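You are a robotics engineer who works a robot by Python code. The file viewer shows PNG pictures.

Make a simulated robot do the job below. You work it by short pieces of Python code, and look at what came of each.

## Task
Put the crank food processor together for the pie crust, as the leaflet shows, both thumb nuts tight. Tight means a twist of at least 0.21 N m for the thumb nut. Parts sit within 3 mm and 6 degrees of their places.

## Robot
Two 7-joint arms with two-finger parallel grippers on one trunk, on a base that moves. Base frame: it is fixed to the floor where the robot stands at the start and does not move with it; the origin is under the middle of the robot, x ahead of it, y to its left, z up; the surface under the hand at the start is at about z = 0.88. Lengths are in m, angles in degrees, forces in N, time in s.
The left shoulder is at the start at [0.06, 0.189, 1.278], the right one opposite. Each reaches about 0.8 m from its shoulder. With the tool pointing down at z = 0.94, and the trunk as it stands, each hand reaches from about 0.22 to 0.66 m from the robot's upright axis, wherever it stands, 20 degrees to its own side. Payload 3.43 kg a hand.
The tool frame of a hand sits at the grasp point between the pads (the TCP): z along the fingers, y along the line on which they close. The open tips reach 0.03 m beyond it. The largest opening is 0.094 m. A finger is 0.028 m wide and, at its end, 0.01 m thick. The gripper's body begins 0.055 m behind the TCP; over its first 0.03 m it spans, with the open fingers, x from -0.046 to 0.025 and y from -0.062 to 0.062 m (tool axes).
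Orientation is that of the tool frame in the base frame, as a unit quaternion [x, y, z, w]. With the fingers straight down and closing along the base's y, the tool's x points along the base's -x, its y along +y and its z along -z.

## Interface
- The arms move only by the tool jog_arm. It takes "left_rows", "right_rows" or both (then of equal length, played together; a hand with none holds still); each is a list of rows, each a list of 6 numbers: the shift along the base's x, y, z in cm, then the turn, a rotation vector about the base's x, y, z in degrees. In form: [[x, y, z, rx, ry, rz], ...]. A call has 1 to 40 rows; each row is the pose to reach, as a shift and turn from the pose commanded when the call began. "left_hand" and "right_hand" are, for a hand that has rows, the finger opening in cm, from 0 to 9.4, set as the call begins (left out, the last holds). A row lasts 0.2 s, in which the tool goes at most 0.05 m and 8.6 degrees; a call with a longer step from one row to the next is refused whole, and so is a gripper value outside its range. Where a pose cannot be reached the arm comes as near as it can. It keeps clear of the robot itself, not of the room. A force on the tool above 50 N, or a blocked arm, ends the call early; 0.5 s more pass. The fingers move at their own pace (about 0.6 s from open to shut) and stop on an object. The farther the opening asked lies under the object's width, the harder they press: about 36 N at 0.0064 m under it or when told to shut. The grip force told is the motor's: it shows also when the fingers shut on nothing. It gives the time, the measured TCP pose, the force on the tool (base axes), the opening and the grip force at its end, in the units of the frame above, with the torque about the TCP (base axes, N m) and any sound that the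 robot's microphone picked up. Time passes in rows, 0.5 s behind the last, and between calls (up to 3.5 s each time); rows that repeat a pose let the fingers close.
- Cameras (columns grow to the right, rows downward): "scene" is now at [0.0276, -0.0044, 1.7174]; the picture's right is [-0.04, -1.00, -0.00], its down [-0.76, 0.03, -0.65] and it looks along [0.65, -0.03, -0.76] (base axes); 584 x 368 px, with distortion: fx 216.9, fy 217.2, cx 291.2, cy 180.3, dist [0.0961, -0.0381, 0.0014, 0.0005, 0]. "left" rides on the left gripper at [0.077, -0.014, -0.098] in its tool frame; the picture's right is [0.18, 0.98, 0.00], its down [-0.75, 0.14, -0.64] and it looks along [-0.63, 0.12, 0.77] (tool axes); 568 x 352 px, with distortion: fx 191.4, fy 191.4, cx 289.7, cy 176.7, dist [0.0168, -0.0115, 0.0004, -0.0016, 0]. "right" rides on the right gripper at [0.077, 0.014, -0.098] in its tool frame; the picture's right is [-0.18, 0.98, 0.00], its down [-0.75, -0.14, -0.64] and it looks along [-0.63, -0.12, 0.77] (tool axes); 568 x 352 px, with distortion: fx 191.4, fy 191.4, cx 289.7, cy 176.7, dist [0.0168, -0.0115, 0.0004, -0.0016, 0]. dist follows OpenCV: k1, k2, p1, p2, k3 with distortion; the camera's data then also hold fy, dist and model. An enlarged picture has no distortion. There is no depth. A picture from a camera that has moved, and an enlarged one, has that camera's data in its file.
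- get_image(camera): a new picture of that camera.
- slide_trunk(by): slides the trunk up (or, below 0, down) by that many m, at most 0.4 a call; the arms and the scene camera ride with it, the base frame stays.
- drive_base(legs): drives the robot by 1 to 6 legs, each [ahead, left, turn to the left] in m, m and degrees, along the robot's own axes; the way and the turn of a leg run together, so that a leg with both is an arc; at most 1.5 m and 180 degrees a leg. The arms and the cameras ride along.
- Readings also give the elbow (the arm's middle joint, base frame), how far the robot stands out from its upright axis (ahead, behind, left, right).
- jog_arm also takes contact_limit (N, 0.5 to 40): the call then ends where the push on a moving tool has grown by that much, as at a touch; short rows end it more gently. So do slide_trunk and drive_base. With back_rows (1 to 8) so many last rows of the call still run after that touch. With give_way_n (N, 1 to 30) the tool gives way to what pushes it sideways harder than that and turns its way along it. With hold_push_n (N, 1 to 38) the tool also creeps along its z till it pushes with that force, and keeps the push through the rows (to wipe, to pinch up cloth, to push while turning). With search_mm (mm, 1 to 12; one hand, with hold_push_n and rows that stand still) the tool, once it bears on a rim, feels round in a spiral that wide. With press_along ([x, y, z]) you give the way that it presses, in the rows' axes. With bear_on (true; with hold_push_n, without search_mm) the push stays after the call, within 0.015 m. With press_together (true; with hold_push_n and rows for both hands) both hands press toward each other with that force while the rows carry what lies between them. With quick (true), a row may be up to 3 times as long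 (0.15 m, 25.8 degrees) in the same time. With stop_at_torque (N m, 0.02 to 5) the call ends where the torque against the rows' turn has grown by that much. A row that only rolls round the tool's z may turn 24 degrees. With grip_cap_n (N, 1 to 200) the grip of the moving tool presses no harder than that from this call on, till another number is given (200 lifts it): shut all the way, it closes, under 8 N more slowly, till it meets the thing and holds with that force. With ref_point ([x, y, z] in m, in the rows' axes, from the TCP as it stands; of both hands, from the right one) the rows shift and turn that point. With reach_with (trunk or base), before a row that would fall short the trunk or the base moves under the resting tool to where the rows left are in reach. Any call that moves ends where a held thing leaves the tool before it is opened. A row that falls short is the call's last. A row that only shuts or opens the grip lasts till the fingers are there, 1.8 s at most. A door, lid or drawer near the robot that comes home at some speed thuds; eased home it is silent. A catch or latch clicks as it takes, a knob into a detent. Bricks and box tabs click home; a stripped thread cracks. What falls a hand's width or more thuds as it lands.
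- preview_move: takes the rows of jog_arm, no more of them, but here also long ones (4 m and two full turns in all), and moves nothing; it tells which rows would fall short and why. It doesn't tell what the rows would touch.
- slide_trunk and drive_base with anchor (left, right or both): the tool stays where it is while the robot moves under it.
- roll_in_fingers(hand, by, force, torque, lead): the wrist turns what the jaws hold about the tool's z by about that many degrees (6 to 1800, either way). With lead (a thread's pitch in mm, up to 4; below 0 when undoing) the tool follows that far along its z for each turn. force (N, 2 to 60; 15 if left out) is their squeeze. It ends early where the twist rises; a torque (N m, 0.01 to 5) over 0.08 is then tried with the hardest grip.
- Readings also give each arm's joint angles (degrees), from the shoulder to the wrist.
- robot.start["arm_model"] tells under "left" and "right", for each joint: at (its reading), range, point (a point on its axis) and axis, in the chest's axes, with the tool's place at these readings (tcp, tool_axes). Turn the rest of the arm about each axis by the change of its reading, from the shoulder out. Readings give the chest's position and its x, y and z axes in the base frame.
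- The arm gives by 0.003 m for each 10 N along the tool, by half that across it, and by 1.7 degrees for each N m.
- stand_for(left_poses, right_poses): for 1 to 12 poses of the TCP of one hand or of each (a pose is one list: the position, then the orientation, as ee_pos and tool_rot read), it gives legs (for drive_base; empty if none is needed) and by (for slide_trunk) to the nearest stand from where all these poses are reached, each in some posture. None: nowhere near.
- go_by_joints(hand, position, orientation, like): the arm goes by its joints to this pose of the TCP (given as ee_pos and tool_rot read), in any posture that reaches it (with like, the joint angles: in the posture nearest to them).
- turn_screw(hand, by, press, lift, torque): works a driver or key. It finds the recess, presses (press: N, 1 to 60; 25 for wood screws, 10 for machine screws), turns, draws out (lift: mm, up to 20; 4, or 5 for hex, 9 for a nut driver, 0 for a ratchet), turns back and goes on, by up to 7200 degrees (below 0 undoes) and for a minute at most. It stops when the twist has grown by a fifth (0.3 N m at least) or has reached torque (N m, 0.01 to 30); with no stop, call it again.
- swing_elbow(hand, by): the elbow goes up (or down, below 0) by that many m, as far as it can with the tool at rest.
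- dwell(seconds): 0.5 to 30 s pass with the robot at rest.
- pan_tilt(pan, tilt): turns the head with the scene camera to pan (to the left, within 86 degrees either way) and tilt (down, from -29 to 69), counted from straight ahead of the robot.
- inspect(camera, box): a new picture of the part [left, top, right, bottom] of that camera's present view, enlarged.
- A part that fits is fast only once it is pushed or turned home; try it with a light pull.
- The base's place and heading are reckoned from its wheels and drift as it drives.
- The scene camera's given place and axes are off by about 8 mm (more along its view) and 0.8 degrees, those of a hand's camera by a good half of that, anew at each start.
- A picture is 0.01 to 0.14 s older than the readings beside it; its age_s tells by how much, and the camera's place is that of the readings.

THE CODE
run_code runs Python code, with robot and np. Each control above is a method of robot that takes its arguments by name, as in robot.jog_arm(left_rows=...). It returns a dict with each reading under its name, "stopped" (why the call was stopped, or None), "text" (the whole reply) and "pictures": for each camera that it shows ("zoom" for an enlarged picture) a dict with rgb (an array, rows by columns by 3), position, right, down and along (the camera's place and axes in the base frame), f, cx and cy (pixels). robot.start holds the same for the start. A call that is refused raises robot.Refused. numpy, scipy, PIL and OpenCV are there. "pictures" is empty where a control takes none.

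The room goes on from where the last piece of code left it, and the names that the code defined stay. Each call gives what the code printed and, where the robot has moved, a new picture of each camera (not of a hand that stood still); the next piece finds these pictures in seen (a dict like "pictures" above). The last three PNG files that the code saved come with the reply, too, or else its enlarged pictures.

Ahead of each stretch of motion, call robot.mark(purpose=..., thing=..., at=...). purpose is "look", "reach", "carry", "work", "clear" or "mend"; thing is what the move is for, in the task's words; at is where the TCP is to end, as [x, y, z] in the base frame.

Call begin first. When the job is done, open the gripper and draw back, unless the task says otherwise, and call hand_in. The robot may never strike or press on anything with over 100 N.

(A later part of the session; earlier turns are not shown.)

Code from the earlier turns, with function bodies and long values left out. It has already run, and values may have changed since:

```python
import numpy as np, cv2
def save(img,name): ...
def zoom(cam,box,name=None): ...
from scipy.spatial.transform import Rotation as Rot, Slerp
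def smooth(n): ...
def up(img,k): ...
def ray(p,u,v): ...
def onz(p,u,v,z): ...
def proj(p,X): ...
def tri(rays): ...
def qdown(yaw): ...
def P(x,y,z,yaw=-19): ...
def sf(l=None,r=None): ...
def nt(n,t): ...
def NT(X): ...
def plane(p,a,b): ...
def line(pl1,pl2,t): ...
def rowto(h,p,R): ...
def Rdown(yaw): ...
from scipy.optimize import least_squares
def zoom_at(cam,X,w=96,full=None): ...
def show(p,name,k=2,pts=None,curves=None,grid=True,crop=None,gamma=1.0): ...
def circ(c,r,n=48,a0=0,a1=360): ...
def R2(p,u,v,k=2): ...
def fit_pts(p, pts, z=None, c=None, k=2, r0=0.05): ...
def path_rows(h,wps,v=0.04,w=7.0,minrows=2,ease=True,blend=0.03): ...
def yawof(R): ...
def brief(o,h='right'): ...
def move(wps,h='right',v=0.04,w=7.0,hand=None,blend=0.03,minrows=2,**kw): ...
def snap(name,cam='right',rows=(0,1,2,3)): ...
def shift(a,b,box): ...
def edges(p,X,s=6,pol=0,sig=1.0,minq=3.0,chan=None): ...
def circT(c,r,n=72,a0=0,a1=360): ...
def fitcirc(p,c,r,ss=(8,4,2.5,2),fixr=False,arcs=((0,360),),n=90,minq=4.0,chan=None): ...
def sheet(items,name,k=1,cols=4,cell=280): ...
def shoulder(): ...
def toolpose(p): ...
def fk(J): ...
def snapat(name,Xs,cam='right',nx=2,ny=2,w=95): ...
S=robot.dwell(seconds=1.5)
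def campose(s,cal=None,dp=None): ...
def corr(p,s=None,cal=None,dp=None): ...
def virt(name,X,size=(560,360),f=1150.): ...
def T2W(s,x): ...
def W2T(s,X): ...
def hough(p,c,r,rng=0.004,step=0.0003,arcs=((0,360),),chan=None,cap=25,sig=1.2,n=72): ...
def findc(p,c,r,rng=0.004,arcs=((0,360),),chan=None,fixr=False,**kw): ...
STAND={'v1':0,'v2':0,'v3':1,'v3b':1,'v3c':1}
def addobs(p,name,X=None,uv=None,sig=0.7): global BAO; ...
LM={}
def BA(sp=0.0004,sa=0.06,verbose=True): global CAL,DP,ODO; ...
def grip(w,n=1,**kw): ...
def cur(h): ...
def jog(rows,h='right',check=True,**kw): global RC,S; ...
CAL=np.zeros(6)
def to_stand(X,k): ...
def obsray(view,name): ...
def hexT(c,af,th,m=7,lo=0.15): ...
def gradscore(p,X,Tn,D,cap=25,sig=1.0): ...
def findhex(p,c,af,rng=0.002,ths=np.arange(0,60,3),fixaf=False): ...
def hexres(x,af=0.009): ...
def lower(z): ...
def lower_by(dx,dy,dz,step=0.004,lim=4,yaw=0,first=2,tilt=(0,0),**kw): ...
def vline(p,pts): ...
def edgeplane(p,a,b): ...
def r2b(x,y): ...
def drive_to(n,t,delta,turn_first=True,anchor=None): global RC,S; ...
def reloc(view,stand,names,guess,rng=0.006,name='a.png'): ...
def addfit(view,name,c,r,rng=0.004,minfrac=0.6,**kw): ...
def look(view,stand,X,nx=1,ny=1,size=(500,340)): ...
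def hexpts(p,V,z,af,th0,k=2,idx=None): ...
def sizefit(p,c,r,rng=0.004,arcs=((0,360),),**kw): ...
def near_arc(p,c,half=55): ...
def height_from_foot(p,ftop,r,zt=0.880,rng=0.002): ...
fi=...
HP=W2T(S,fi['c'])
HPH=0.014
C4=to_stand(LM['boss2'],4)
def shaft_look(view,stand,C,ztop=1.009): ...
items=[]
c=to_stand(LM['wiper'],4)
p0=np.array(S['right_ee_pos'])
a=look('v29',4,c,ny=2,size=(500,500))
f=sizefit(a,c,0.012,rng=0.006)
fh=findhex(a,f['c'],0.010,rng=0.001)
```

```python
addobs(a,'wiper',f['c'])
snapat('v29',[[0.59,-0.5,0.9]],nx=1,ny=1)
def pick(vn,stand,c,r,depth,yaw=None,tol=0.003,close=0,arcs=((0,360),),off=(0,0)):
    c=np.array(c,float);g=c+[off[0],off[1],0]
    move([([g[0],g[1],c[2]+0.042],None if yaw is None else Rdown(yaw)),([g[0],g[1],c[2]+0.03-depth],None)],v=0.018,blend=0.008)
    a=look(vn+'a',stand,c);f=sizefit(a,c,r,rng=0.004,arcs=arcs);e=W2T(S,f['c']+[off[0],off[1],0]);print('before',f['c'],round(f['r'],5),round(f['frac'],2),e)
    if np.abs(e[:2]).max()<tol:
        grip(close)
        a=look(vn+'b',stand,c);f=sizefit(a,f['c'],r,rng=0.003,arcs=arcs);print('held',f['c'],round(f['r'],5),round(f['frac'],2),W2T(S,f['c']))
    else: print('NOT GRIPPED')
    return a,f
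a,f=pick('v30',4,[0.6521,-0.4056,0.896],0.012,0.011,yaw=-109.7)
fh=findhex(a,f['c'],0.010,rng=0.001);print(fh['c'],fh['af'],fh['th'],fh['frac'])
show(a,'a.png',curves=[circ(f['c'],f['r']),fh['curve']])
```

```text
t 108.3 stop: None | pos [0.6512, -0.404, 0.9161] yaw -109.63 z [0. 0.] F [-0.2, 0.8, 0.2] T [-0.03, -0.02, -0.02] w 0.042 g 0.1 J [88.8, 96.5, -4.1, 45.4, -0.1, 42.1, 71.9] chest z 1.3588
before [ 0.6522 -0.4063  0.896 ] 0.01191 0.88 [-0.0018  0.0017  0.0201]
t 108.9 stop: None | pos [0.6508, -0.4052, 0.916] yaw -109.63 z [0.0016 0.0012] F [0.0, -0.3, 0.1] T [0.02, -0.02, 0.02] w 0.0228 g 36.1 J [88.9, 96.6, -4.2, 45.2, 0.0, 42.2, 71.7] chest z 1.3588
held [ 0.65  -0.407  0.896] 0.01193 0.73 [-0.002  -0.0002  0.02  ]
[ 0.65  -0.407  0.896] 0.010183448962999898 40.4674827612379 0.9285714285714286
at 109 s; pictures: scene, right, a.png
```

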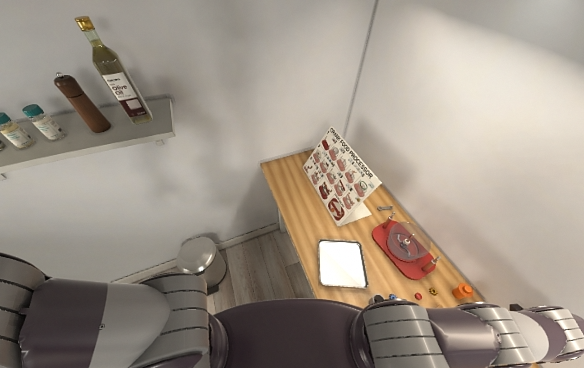

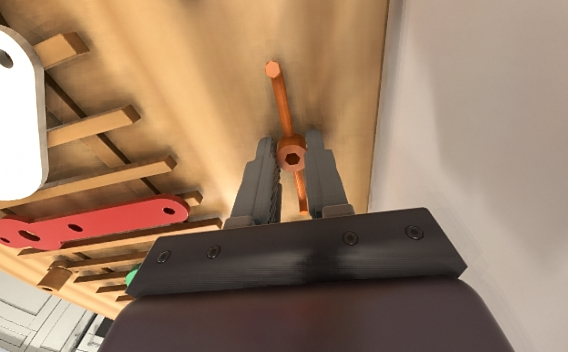

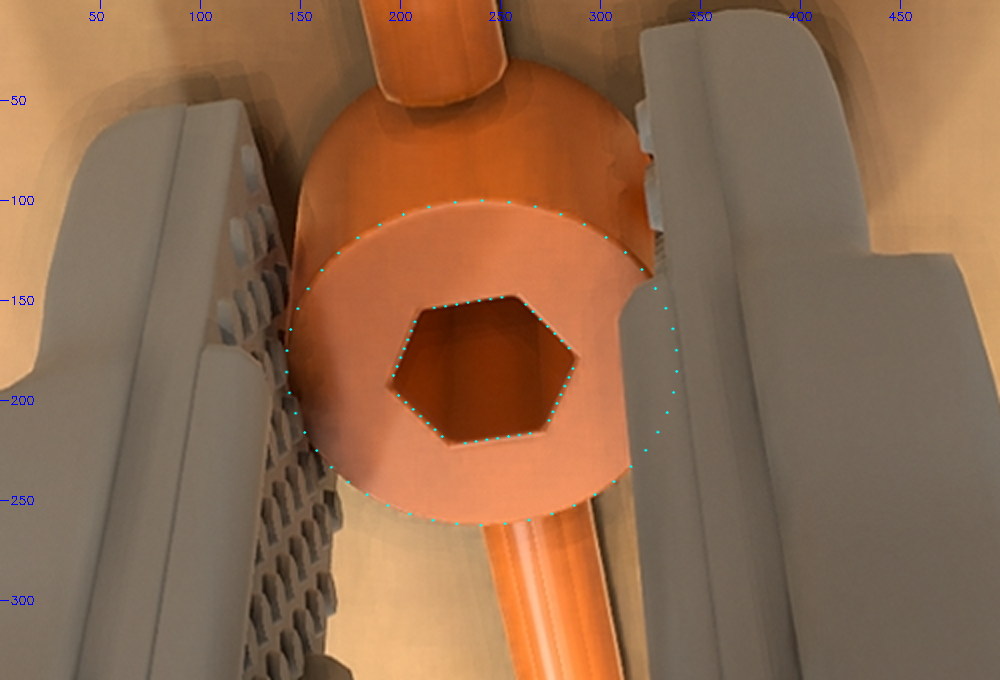

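```python
HP=W2T(S,fh['c']);HPH=0.016;HTH=fh['th']-yawof(Rot.from_quat(S['right_tool_rot']))
C4=np.array([0.7025,-0.0036,0.9215]);yaw=107.3-HTH;yaw=(yaw+180)%360-180;print(yaw)
Rg=Rdown(yaw);tgt=np.r_[C4[:2],1.08]-Rg.apply([HP[0],HP[1],0])+Rg.apply([0,0.011,0])
robot.mark(purpose='carry',thing='wiper',at=[C4[0],C4[1],0.989])
p0=np.array(S['right_ee_pos'])
move([(p0+[-0.004,0.002,0.05],None),([0.63,-0.29,1.08],Rdown(-90)),(tgt,Rg)],blend=0.04)
a,f=shaft_look('v31',4,C4)
show(a,'a.png',curves=[f['curve']]);d=f['c']-T2W(S,HP+[0,0,HPH]);print('offset',d,'hex',(HTH+yawof(Rot.from_quat(S['right_tool_rot'])))%60)
```

```text
-42.79835014885663
t 112.9 stop: None | pos [0.7104, 0.0068, 1.0788] yaw -42.82 z [-0.0022 -0.0056] F [-0.7, 0.3, 0.3] T [0.0, 0.01, 0.02] w 0.0228 g 36.0 J [40.2, 58.1, 5.5, 79.8, -0.5, 36.6, 54.2] chest z 1.3579
tip [ 0.7023 -0.0046  1.009 ] 48.68111773165255 0.5952380952380952
offset [-0.0094 -0.0097 -0.0338] hex 47.28322072649334
at 113 s; pictures: scene, right, a.png
```

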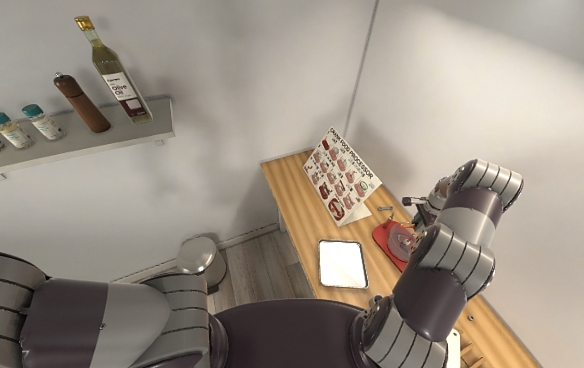

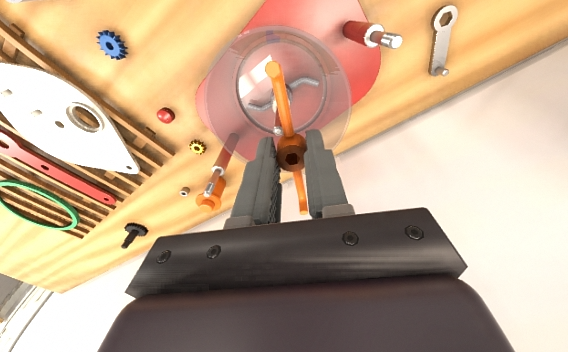

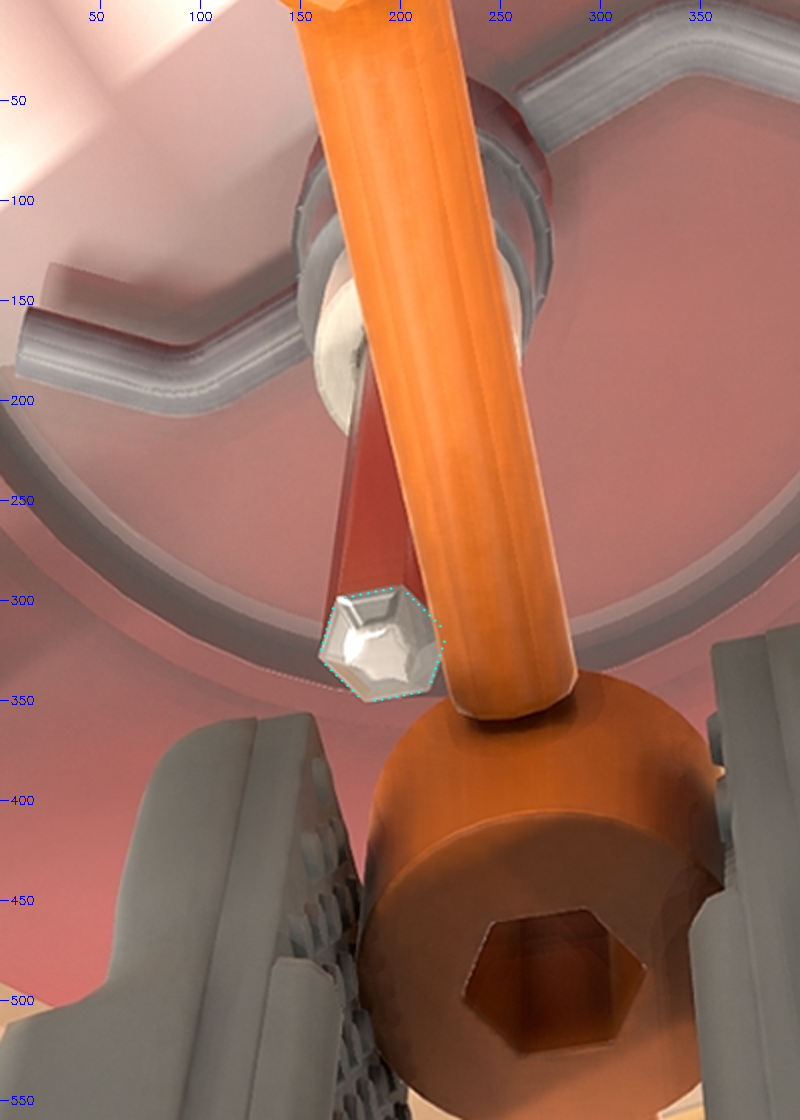

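```python
lower_by(-0.0095,-0.0099,0.096,step=0.0045,lim=5,yaw=0.6,first=4)
a=look('v32',4,[C4[0],C4[1],0.96],ny=2,size=(500,460));show(a,'a.png',k=1.6)
```

```text
t 118.0 stop: stopped in row 22 (right hand): the force on the tool changed by as much as was asked; the commanded pose now lies on the row's line, as far along as the tool got | pos [0.7013, -0.0037, 0.9904] yaw -42.45 z [-0.0014 -0.0037] F [0.1, -0.8, 0.4] T [0.0, -0.01, -0.01] w 0.0228 g 35.7 J [41.2, 68.6, 8.7, 74.2, -0.7, 28.5, 52.9] chest z 1.3578
   >> stopped in row 22 (right hand): the force on the tool changed by as much as was asked; the commanded pose now lies on the row's line, as far along as the tool got
sank 0.0884
at 118 s; pictures: scene, right, a.png
```

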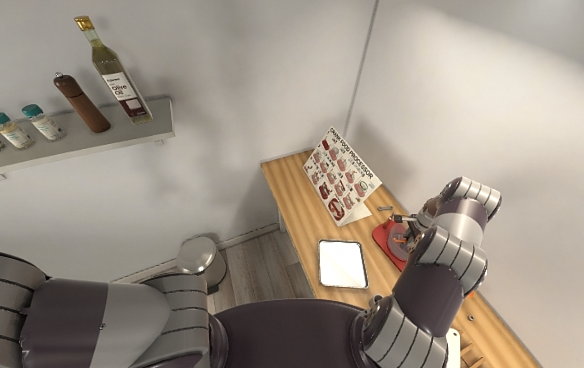

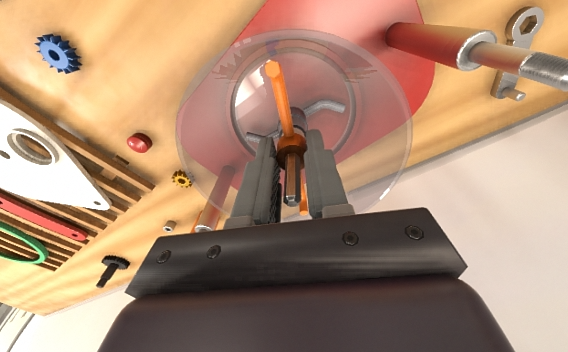

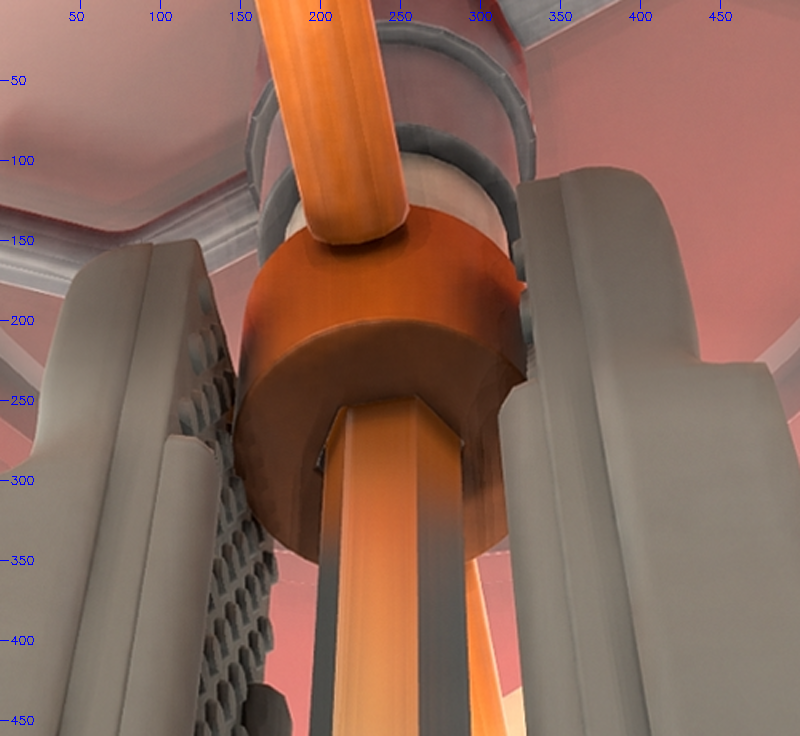

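```python
p0=np.array(S['right_ee_pos'])
robot.mark(purpose='clear',thing='wiper',at=list(p0+[0,0,0.085]))
jog([[0]*6]+path_rows('right',[(p0+[0,0,0.085],None)],v=0.035),right_hand=4.0)
snapat('v33',[[C4[0],C4[1],0.975]],nx=3,ny=4);STAND['v33']=4
a=virt('v33',[C4[0],C4[1],0.975],size=(1150,1000),f=1000);show(a,'a.png',k=1)
b=virt('v11',[0.37,-0.54,0.905],size=(1000,700),f=1000);show(b,'b.png',k=1.2)
b2=virt('v23',[0.44,-0.52,0.905],size=(1000,600),f=1000);show(b2,'c.png',k=1.2)
```

```text
t 119.7 stop: None | pos [0.701, -0.0058, 1.0745] yaw -42.45 z [-0.0014 -0.0037] F [0.1, -0.5, 0.6] T [0.02, -0.02, -0.02] w 0.0397 g 0.0 J [41.4, 56.0, 8.0, 81.8, -0.6, 34.3, 52.5] chest z 1.3579
at 120 s; pictures: scene, right, a.png, b.png, c.png
```

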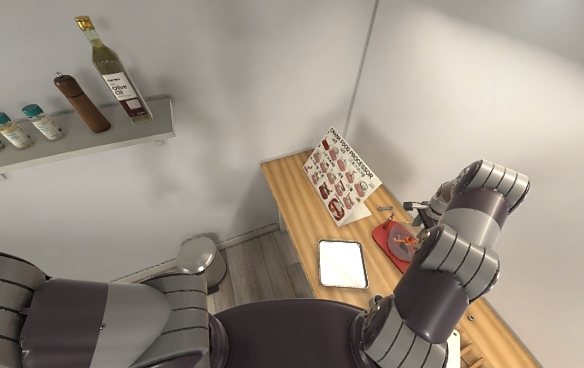

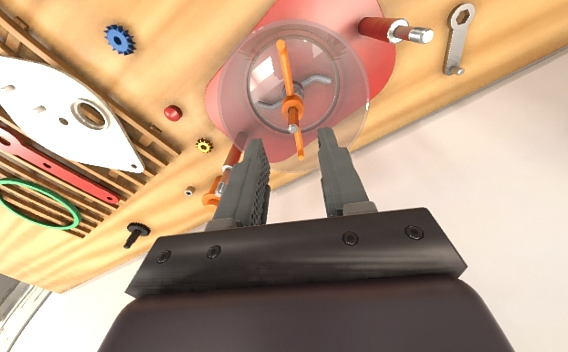

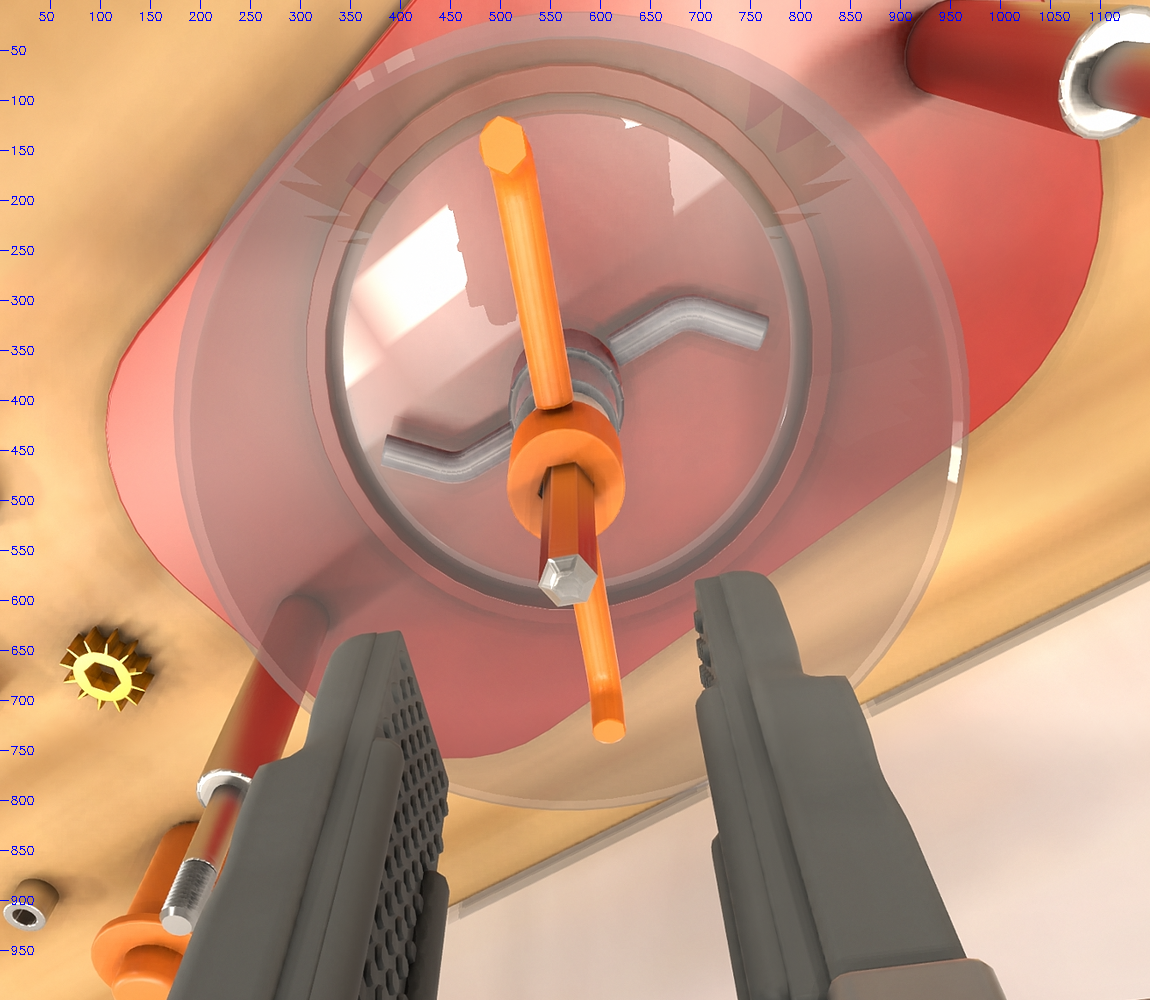

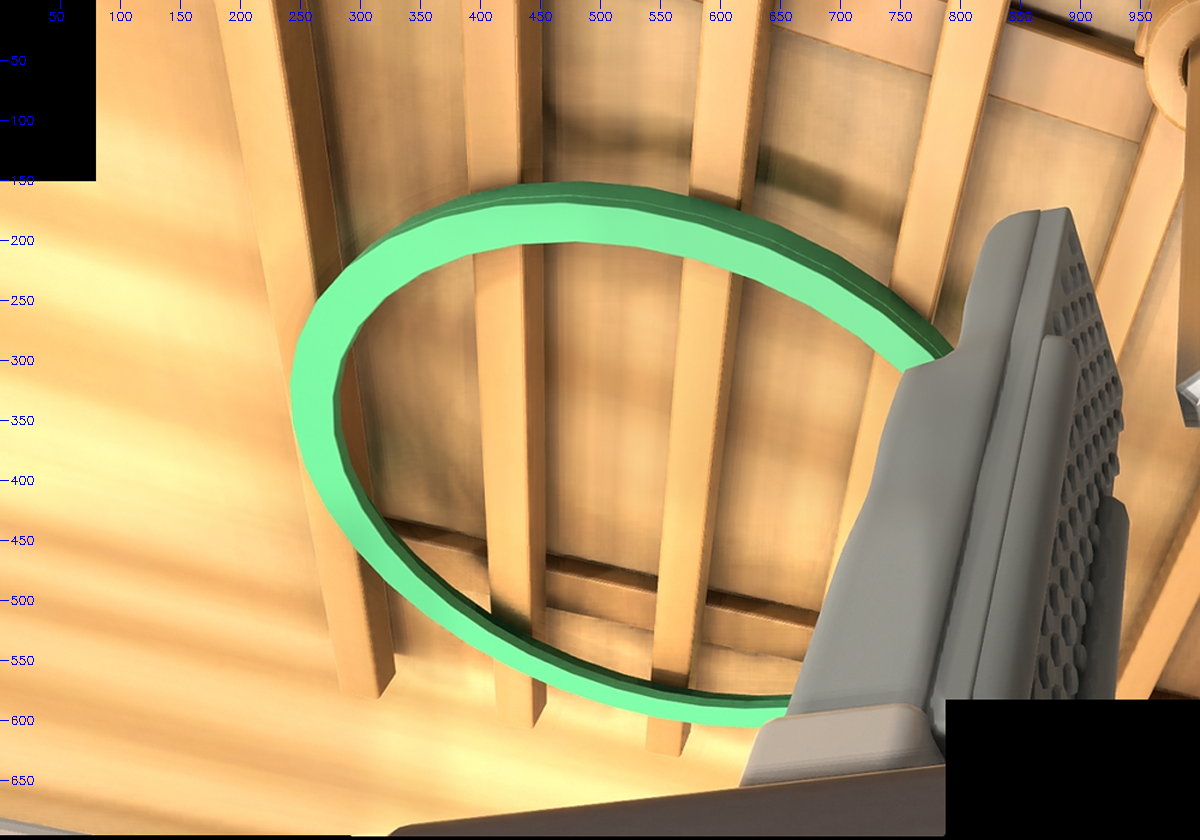

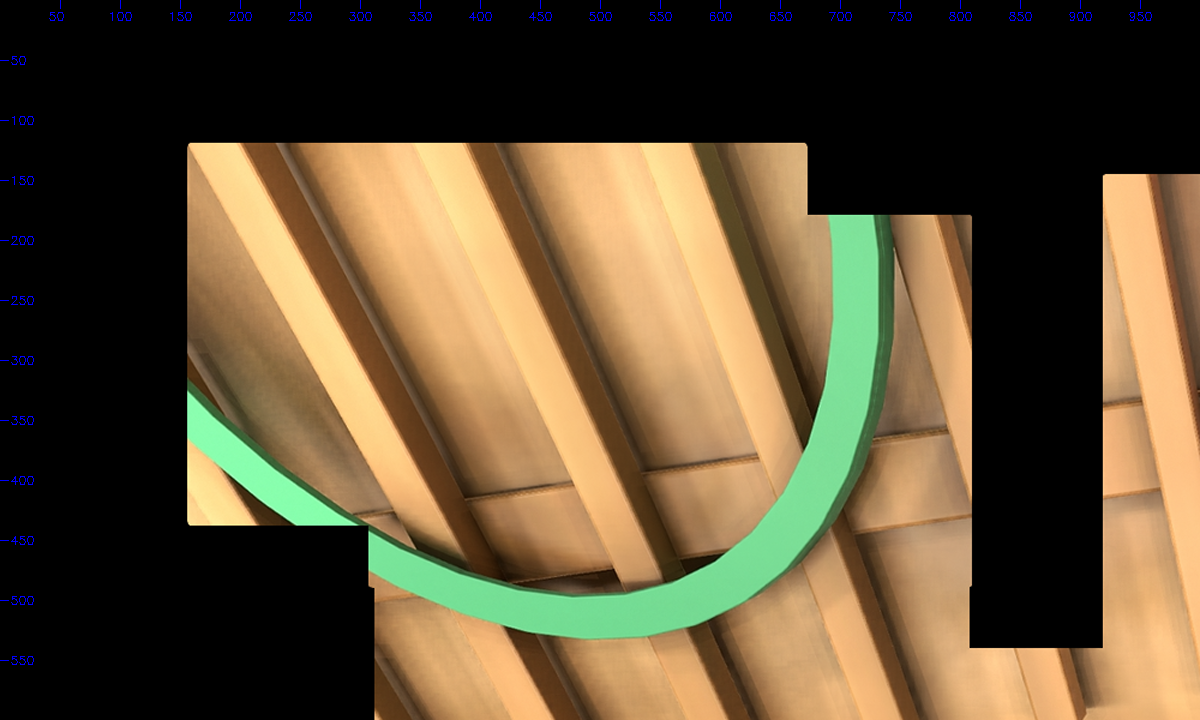

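```python
def clickfit(p,pts,z,k=1.0,c0=None):
    P_=np.array([onz(p,(u+.5)/k-.5,(v+.5)/k-.5,z) for u,v in pts])[:,:2]
    A=np.c_[2*P_,np.ones(len(P_))];s=np.linalg.lstsq(A,(P_**2).sum(1),rcond=None)[0];return np.r_[s[:2],z],np.sqrt(s[2]+s[:2]@s[:2])
for z in (0.903,0.906):
    co,ro=clickfit(b,[(290,385),(400,228),(560,202),(800,264),(935,350),(400,545),(600,690),(740,727)],z,1.2)
    ci,ri=clickfit(b,[(333,400),(420,275),(580,242),(800,300),(900,368),(440,550),(600,670),(740,708)],z,1.2)
    fo=fitcirc(b,co,ro,ss=(4,3,2),arcs=((130,370),));fi=fitcirc(b,ci,ri,ss=(4,3,2),arcs=((130,370),))
    print('v11',fo['c'],fo['r'],fo['frac'],fi['c'],fi['r'],fi['frac'])
    co,ro=clickfit(b2,[(879,240),(865,420),(790,565),(600,639),(400,595),(190,440)],z,1.2);ci,ri=clickfit(b2,[(832,240),(815,420),(745,545),(580,596),(400,552),(190,395)],z,1.2)
    print('v23',co,ro,ci,ri)
print('outer wall bottom',[clickfit(b,[(450,199),(580,181),(700,195),(800,232),(930,318)],z,1.2) for z in (0.896,0.898)])
for z in (0.979,0.981,0.983):
    co,ro=clickfit(a,[(175,410),(250,172),(600,11),(800,85),(969,410),(880,655),(580,809),(250,650)],z)
    fo=fitcirc(a,co,ro,ss=(4,3,2),minq=1.5);fi=fitcirc(a,fo['c'],fo['r']-0.003,ss=(3,2),minq=1.5);print('rim',fo['c'],fo['r'],fo['frac'],fi['c'],fi['r'],fi['frac'])
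fw=findc(a,[C4[0],C4[1],0.970],0.012,rng=0.003,arcs=((30,250),));print('wiper hub',fw['c'],fw['r'])
fl=fitcirc(a,[fo['c'][0],fo['c'][1],0.9013],0.0575,ss=(8,4,2),minq=1.5);print('floor',fl['c'],fl['r'],fl['frac'])
```

```text
v11 [ 0.3963 -0.5289  0.903 ] 0.07773296625136458 0.23333333333333334 [ 0.3966 -0.5312  0.903 ] 0.06897590475218064 0.7166666666666667
v23 [ 0.4037 -0.5281  0.903 ] 0.0791454481863724 [ 0.4037 -0.5281  0.903 ] 0.07094286806667267
v11 [ 0.3934 -0.5273  0.906 ] 0.07657681317365599 0.23333333333333334 [ 0.3938 -0.5295  0.906 ] 0.06794999891767982 0.7166666666666667
v23 [ 0.4045 -0.5265  0.906 ] 0.07830851658235438 [ 0.4046 -0.5264  0.906 ] 0.07019267548168133
outer wall bottom [(array([ 0.3977, -0.5303,  0.896 ]), np.float64(0.07944173840695208)), (array([ 0.3959, -0.5293,  0.898 ]), np.float64(0.07868044651455589))]
rim [ 0.7017 -0.0046  0.979 ] 0.0759770167595403 0.8333333333333334 [ 0.7017 -0.0047  0.979 ] 0.07293448979391039 0.7444444444444445
rim [ 0.7012 -0.004   0.981 ] 0.07518494550087186 0.8333333333333334 [ 0.7012 -0.004   0.981 ] 0.07217175727132784 0.7444444444444445
rim [ 0.7007 -0.0034  0.983 ] 0.07439287424196324 0.8333333333333334 [ 0.7007 -0.0034  0.983 ] 0.07141212286727867 0.7444444444444445
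wiper hub [ 0.7008 -0.0044  0.97  ] 0.011971776248513174
floor [ 0.7009 -0.0036  0.9013] 0.056965232691913024 0.7444444444444445
at 120 s; pictures: none, as the robot has not moved
```

```python
RCEN=np.array([0.4037,-0.528,0.9035]);az=np.radians(107);u107=np.array([np.cos(az),np.sin(az),0])
g=RCEN+0.074*u107;print(g,NT(g))
robot.mark(purpose='reach',thing='green ring',at=[g[0],g[1],0.927])
move([([0.60,-0.10,1.08],Rdown(-25)),([g[0]+0.01,g[1]+0.03,1.01],Rdown(15)),([g[0],g[1],0.975],Rdown(17))],hand=2.8,blend=0.04)
snapat('v34',[RCEN+[0,0.01,0]],nx=3,ny=4);STAND['v34']=4
a=virt('v34',RCEN,size=(1100,900),f=900)
fo=findc(a,RCEN,0.079,rng=0.006,arcs=((100,350),),chan=(-1,1,0));fi=findc(a,RCEN,0.0705,rng=0.006,arcs=((100,350),))
print(fo['c'],fo['r'],fo['frac'],fi['c'],fi['r'],fi['frac'])
show(a,'a.png',k=1.1,curves=[circ(fo['c'],fo['r'],90),circ(fi['c'],fi['r'],90)])
```

```text
[ 0.3821 -0.4572  0.9035] [ 0.5121 -0.3043  0.9035]
t 124.2 stop: None | pos [0.3826, -0.4562, 0.9774] yaw 17.13 z [0.0011 0.0062] F [-0.8, 0.2, 0.3] T [-0.01, 0.02, 0.03] w 0.0277 g 0.0 J [119.8, 59.2, 20.0, 86.2, 0.2, 14.8, -86.1] chest z 1.3574
[ 0.4056 -0.5261  0.9035] 0.07924517122613688 0.9354838709677419 [ 0.4056 -0.5261  0.9035] 0.07103987851002776 0.8870967741935484
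at 124 s; pictures: scene, right, a.png
```

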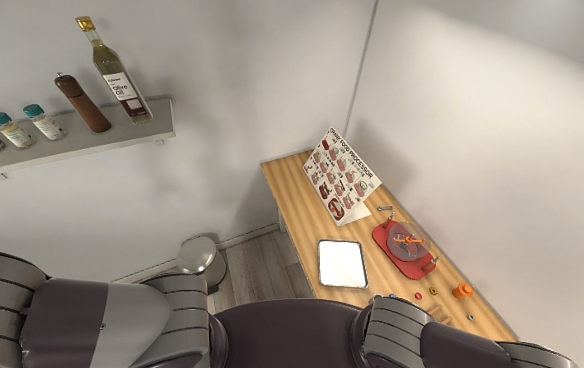

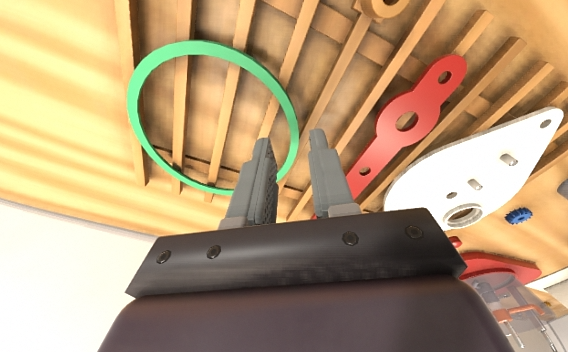

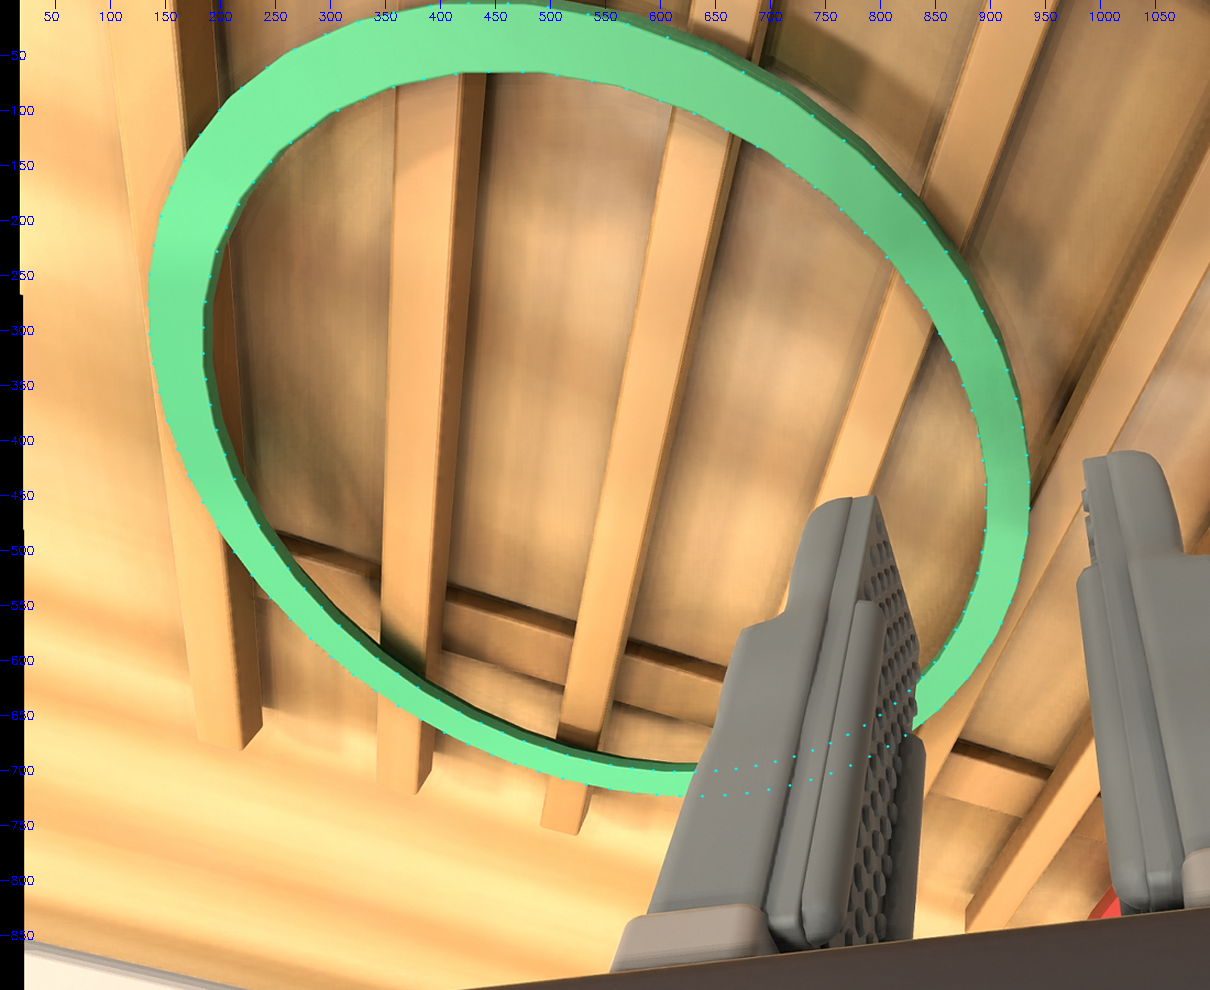

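```python
RCEN=fo['c'].copy();g=RCEN+0.0743*u107
snapat('v34',[[0.36,-0.35,0.9],[0.42,-0.37,0.9],[0.35,-0.21,0.9],[0.43,-0.24,0.9],[0.49,-0.21,0.9]],nx=1,ny=2)
move([([g[0],g[1],0.945],Rdown(17)),([g[0],g[1],0.928],None)],v=0.016,blend=0.008)
def ringfit(view,stand,c,fixz=None):
    snapat(view,[c+[0,0.005,0]],nx=4,ny=4);STAND[view]=stand
    a=virt(view,c,size=(1200,900),f=720)
    fo=findc(a,c,0.079,rng=0.004,arcs=((125,330),),chan=(-1,1,0));fi=findc(a,c,0.071,rng=0.004,arcs=((130,330),))
    print(fo['c'],fo['r'],fo['frac'],fi['c'],fi['r'],fi['frac'],W2T(S,fi['c']));return a,fo,fi
a,fo,fi=ringfit('v35',4,RCEN)
show(a,'a.png',k=1,curves=[circ(fo['c'],fo['r'],90),circ(fi['c'],fi['r'],90)])
```

```text
t 125.7 stop: None | pos [0.3852, -0.4546, 0.9264] yaw 17.13 z [0.0011 0.0062] F [0.5, 0.4, 0.9] T [0.0, -0.03, 0.04] w 0.0277 g 0.1 J [119.5, 67.7, 20.3, 79.6, 0.3, 12.6, -85.8] chest z 1.3574
[ 0.406  -0.5273  0.9035] 0.07877149900303339 0.7058823529411765 [ 0.406  -0.5273  0.9035] 0.07058150557671632 0.84 [ 0.0016 -0.0758  0.0225]
at 126 s; pictures: scene, right, a.png
```

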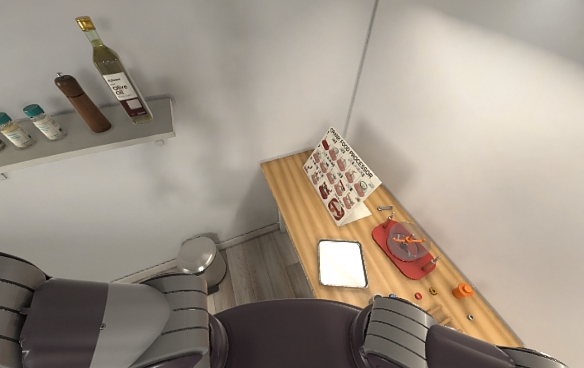

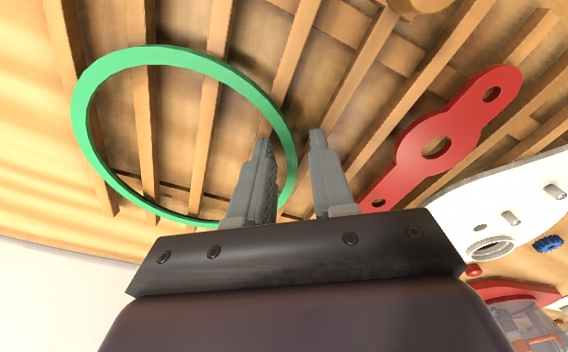

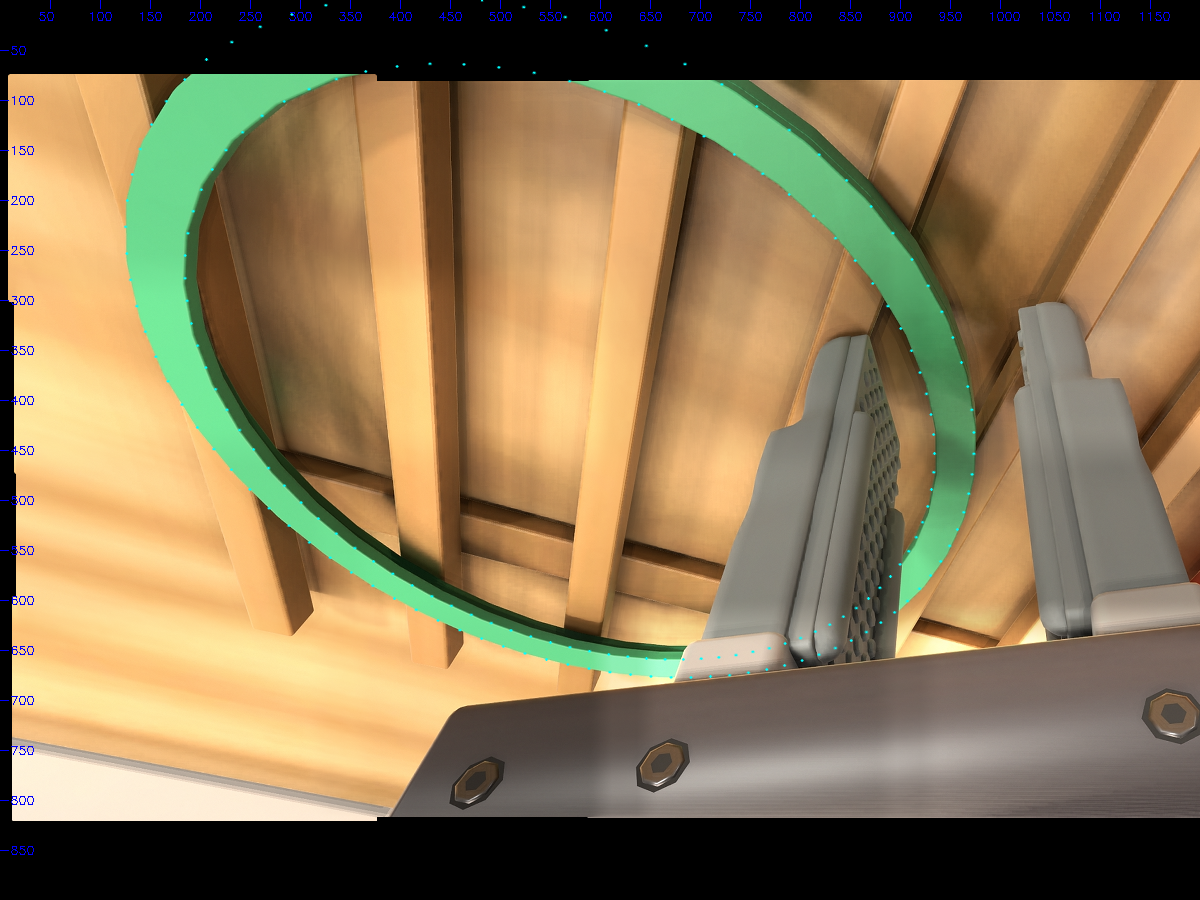

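```python
grip(0)
BW=np.array([0.7012,-0.004,0.981]);g=BW+0.0743*u107
robot.mark(purpose='carry',thing='green ring',at=[g[0],g[1],1.007])
p0=np.array(S['right_ee_pos'])
move([(p0+[0,0,0.05],None),([0.44,-0.28,1.03],None),([0.56,0.02,1.075],None),([g[0],g[1],1.075],None),([g[0],g[1],1.024],None)],blend=0.03)
snapat('v36',[BW+[-0.02,0.005,0.01]],nx=4,ny=5);STAND['v36']=4
a=virt('v36',BW+[-0.015,0,0.01],size=(1200,900),f=680)
show(a,'a.png',k=1)
```

```text
t 126.2 stop: None | pos [0.3852, -0.4545, 0.9264] yaw 17.13 z [-0.0012  0.0079] F [-0.3, 0.1, -0.3] T [-0.01, -0.01, 0.02] w 0.0082 g 36.1 J [119.5, 67.7, 20.3, 79.6, 0.5, 12.7, -86.0] chest z 1.3574
t 131.5 stop: None | pos [0.6789, 0.0671, 1.0245] yaw 17.14 z [0. 0.] F [0.1, -0.2, -0.7] T [0.01, -0.03, 0.01] w 0.0082 g 36.1 J [32.4, 61.9, 11.5, 77.2, 0.0, 29.4, 1.6] chest z 1.3615
at 131 s; pictures: scene, right, a.png
```

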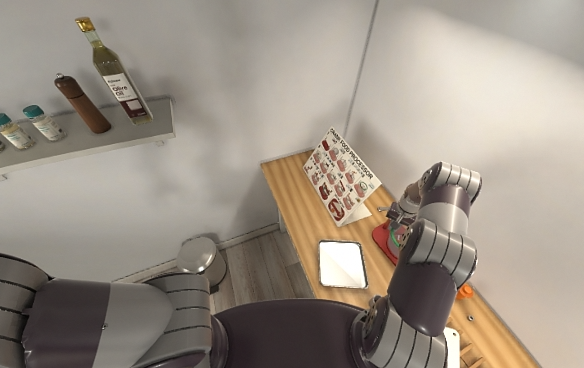

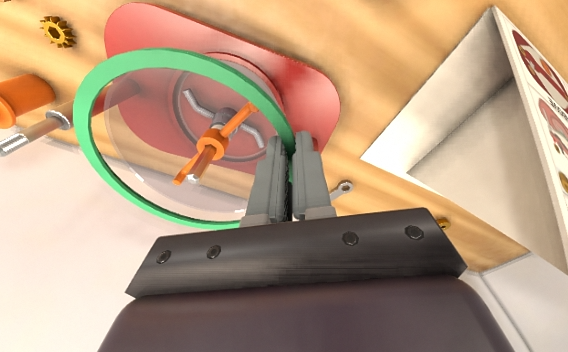

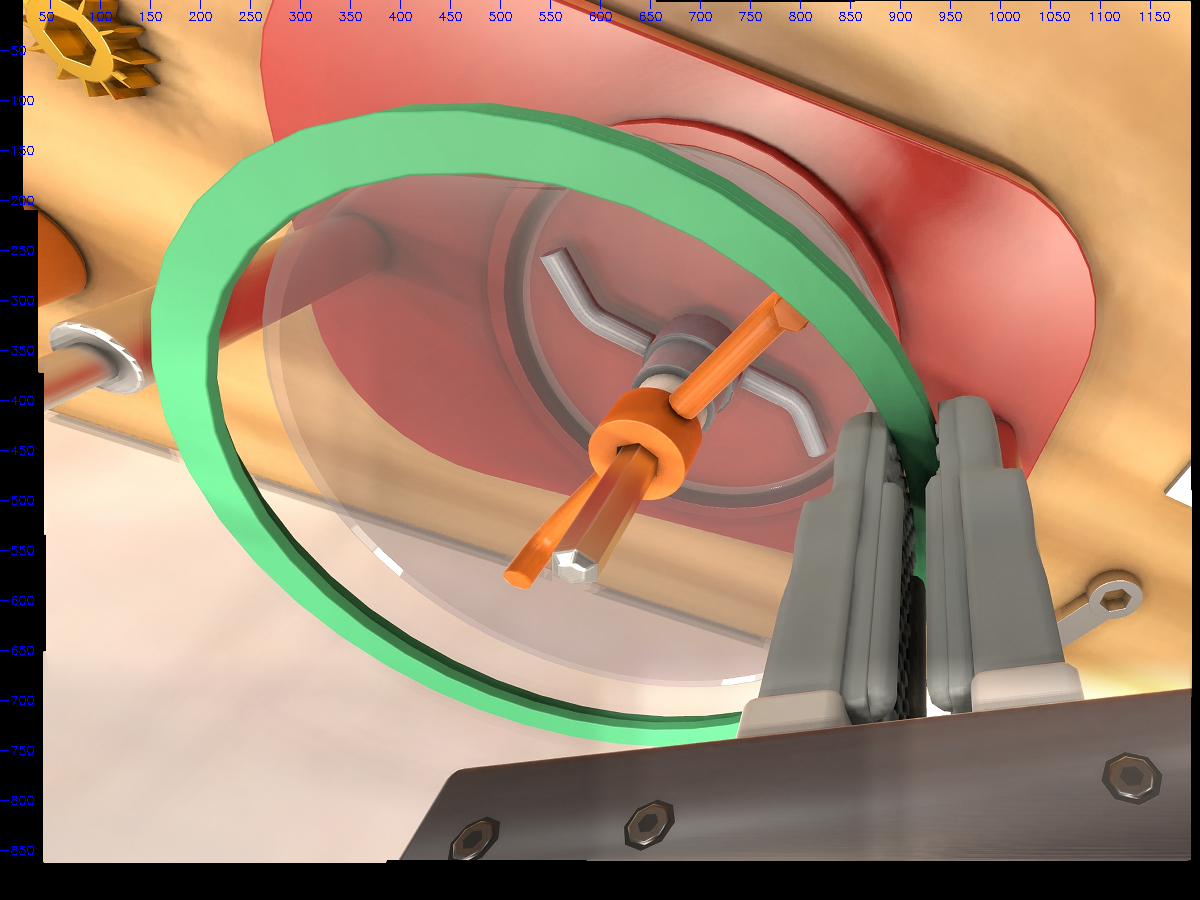

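```python
def fitmodel(p,model,x0,ss=(8,4,2.5,2),minq=3.0,xs=1e-3,prior=None):
    x=np.array(x0,float)
    for s in ss:
        e,nr,ok,m=edges(p,model(x),s,minq=minq)
        f=lambda x:np.r_[((proj(p,model(x)[0])-e)*nr).sum(1)[ok],prior(x) if prior else []]
        x=least_squares(f,x,loss='cauchy',f_scale=max(0.6,s/5),x_scale=xs).x
    r=f(x);return x,(np.abs(r)<1.0).sum()/len(ok)
def cat(L): return np.concatenate([l[0] for l in L]),np.concatenate([l[1] for l in L])
def ringmodel(x):
    Rr=Rot.from_rotvec([x[3],x[4],0]);X,Tn=cat([circT([0,0,0],0.0789,70,125,365),circT([0,0,0],0.0708,70,130,365)])
    return Rr.apply(X)+x[:3],Rr.apply(Tn)
c0=T2W(S,[0.001,-0.0745,0.0228]);c0=hough(a,c0,0.0789,rng=0.005,step=0.0004,arcs=((125,365),),chan=(-1,1,0))
xr,fr=fitmodel(a,ringmodel,[*c0,0,0],ss=(6,4,2.5,2));print('ring',xr[:3],np.degrees(xr[3:]),fr,W2T(S,xr[:3]))
rim=lambda x:cat([circT(x,0.0751,50,215,365),circT(x,0.0721,50,215,365)])
xb,fr=fitmodel(a,rim,hough(a,BW,0.0751,rng=0.004,arcs=((215,365),)),ss=(3,2.5,2),minq=1.0);print('rim',xb,fr)
fw=sizefit(a,[0.701,-0.004,0.970],0.012,rng=0.003,arcs=((-20,250),));print('hub',fw['c'],fw['r'],fw['cs'])
fl=fitcirc(a,[0.701,-0.004,0.9013],0.057,ss=(5,3,2),minq=1.5,arcs=((200,400),));print('floor',fl['c'],fl['r'],fl['frac'])
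show(a,'a.png',k=1,curves=[ringmodel(xr)[0],rim(xb)[0],circ(fl['c'],fl['r'])])
```

```text
ring [ 0.7011 -0.004   1.0026] [-0.8165  0.2415] 0.9214285714285714 [-0.0003 -0.0745  0.0219]
rim [ 0.7016 -0.0045  0.9825] 0.96
hub [ 0.7022 -0.0051  0.97  ] 0.012097666418667987 [ 0.7014 -0.0046  0.9712]
floor [ 0.7016 -0.0044  0.9013] 0.05751192334523419 0.68
at 131 s; pictures: a.png
```

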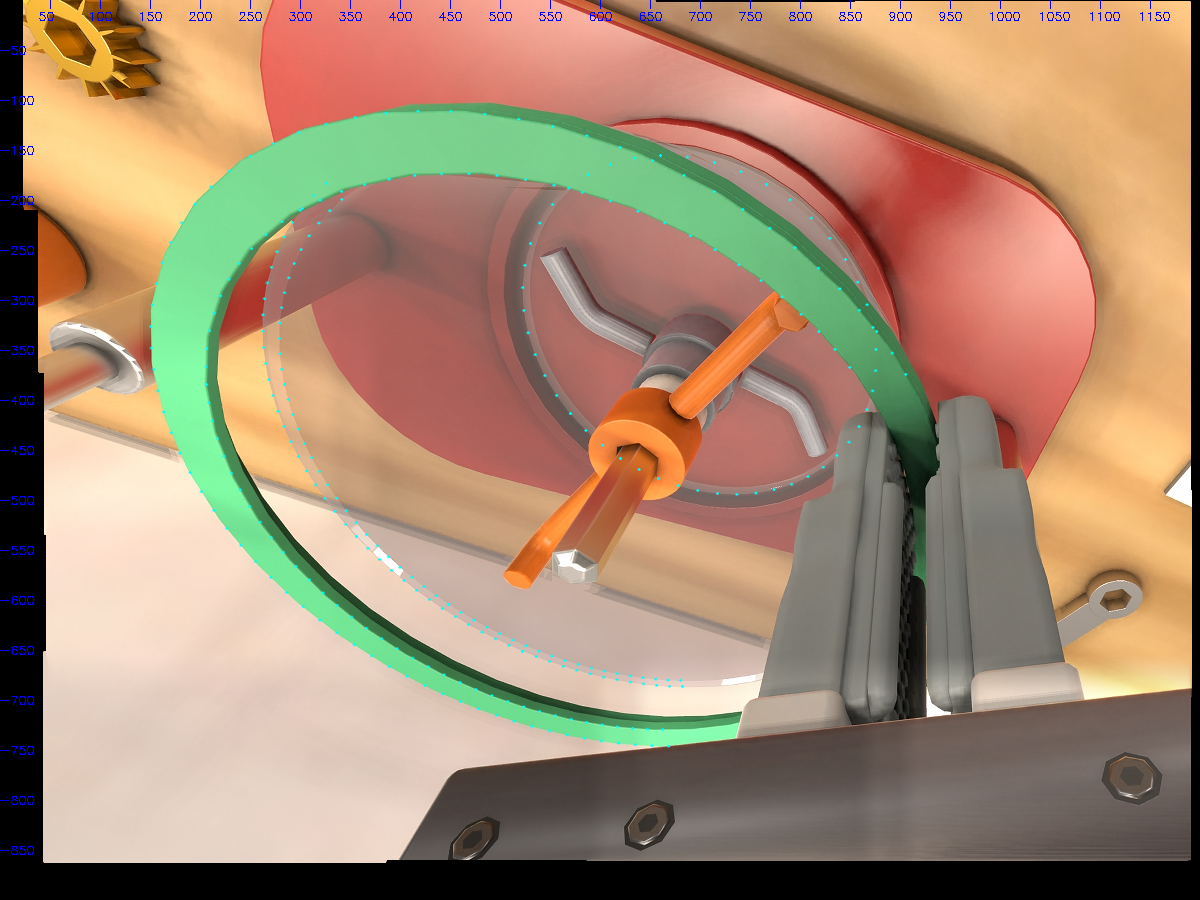

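```python
lower_by(0.0005,-0.0005,0.021,step=0.002,lim=4,tilt=(0.55,-0.15),first=3)
snapat('v37',[BW+[-0.02,0.005,0.0]],nx=4,ny=5);STAND['v37']=4
a=virt('v37',BW+[-0.015,0,0.0],size=(1200,900),f=680)
c0=hough(a,T2W(S,[-0.0003,-0.0745,0.0222]),0.0789,rng=0.003,step=0.0003,arcs=((125,365),),chan=(-1,1,0))
xr,fr=fitmodel(a,ringmodel,[*c0,0,0],ss=(6,4,2.5,2));print('ring',xr[:3],np.degrees(xr[3:]),fr,W2T(S,xr[:3]))
fw=sizefit(a,[0.7015,-0.0045,0.971],0.012,rng=0.003,arcs=((-20,250),));print('hub',fw['c'],fw['r'],fw['cs'])
show(a,'a.png',k=1,curves=[ringmodel(xr)[0]])
```

```text
t 133.6 stop: stopped in row 8 (right hand): the force on the tool changed by as much as was asked; the commanded pose now lies on the row's line, as far along as the tool got | pos [0.6783, 0.0674, 1.0129] yaw 17.13 z [0.0031 0.0065] F [0.6, 0.3, -0.3] T [-0.01, 0.03, 0.0] w 0.0082 g 36.4 J [32.4, 63.3, 11.9, 76.3, 0.6, 28.2, 1.1] chest z 1.3614
   >> stopped in row 8 (right hand): the force on the tool changed by as much as was asked; the commanded pose now lies on the row's line, as far along as the tool got
sank 0.0116
ring [ 0.7006 -0.0035  0.9908] [-0.5197 -0.0502] 0.9214285714285714 [-0.0003 -0.0744  0.0217]
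hub [ 0.7008 -0.0043  0.971 ] 0.011939525797652758 [ 0.7013 -0.0047  0.9703]
at 134 s; pictures: scene, right, a.png
```

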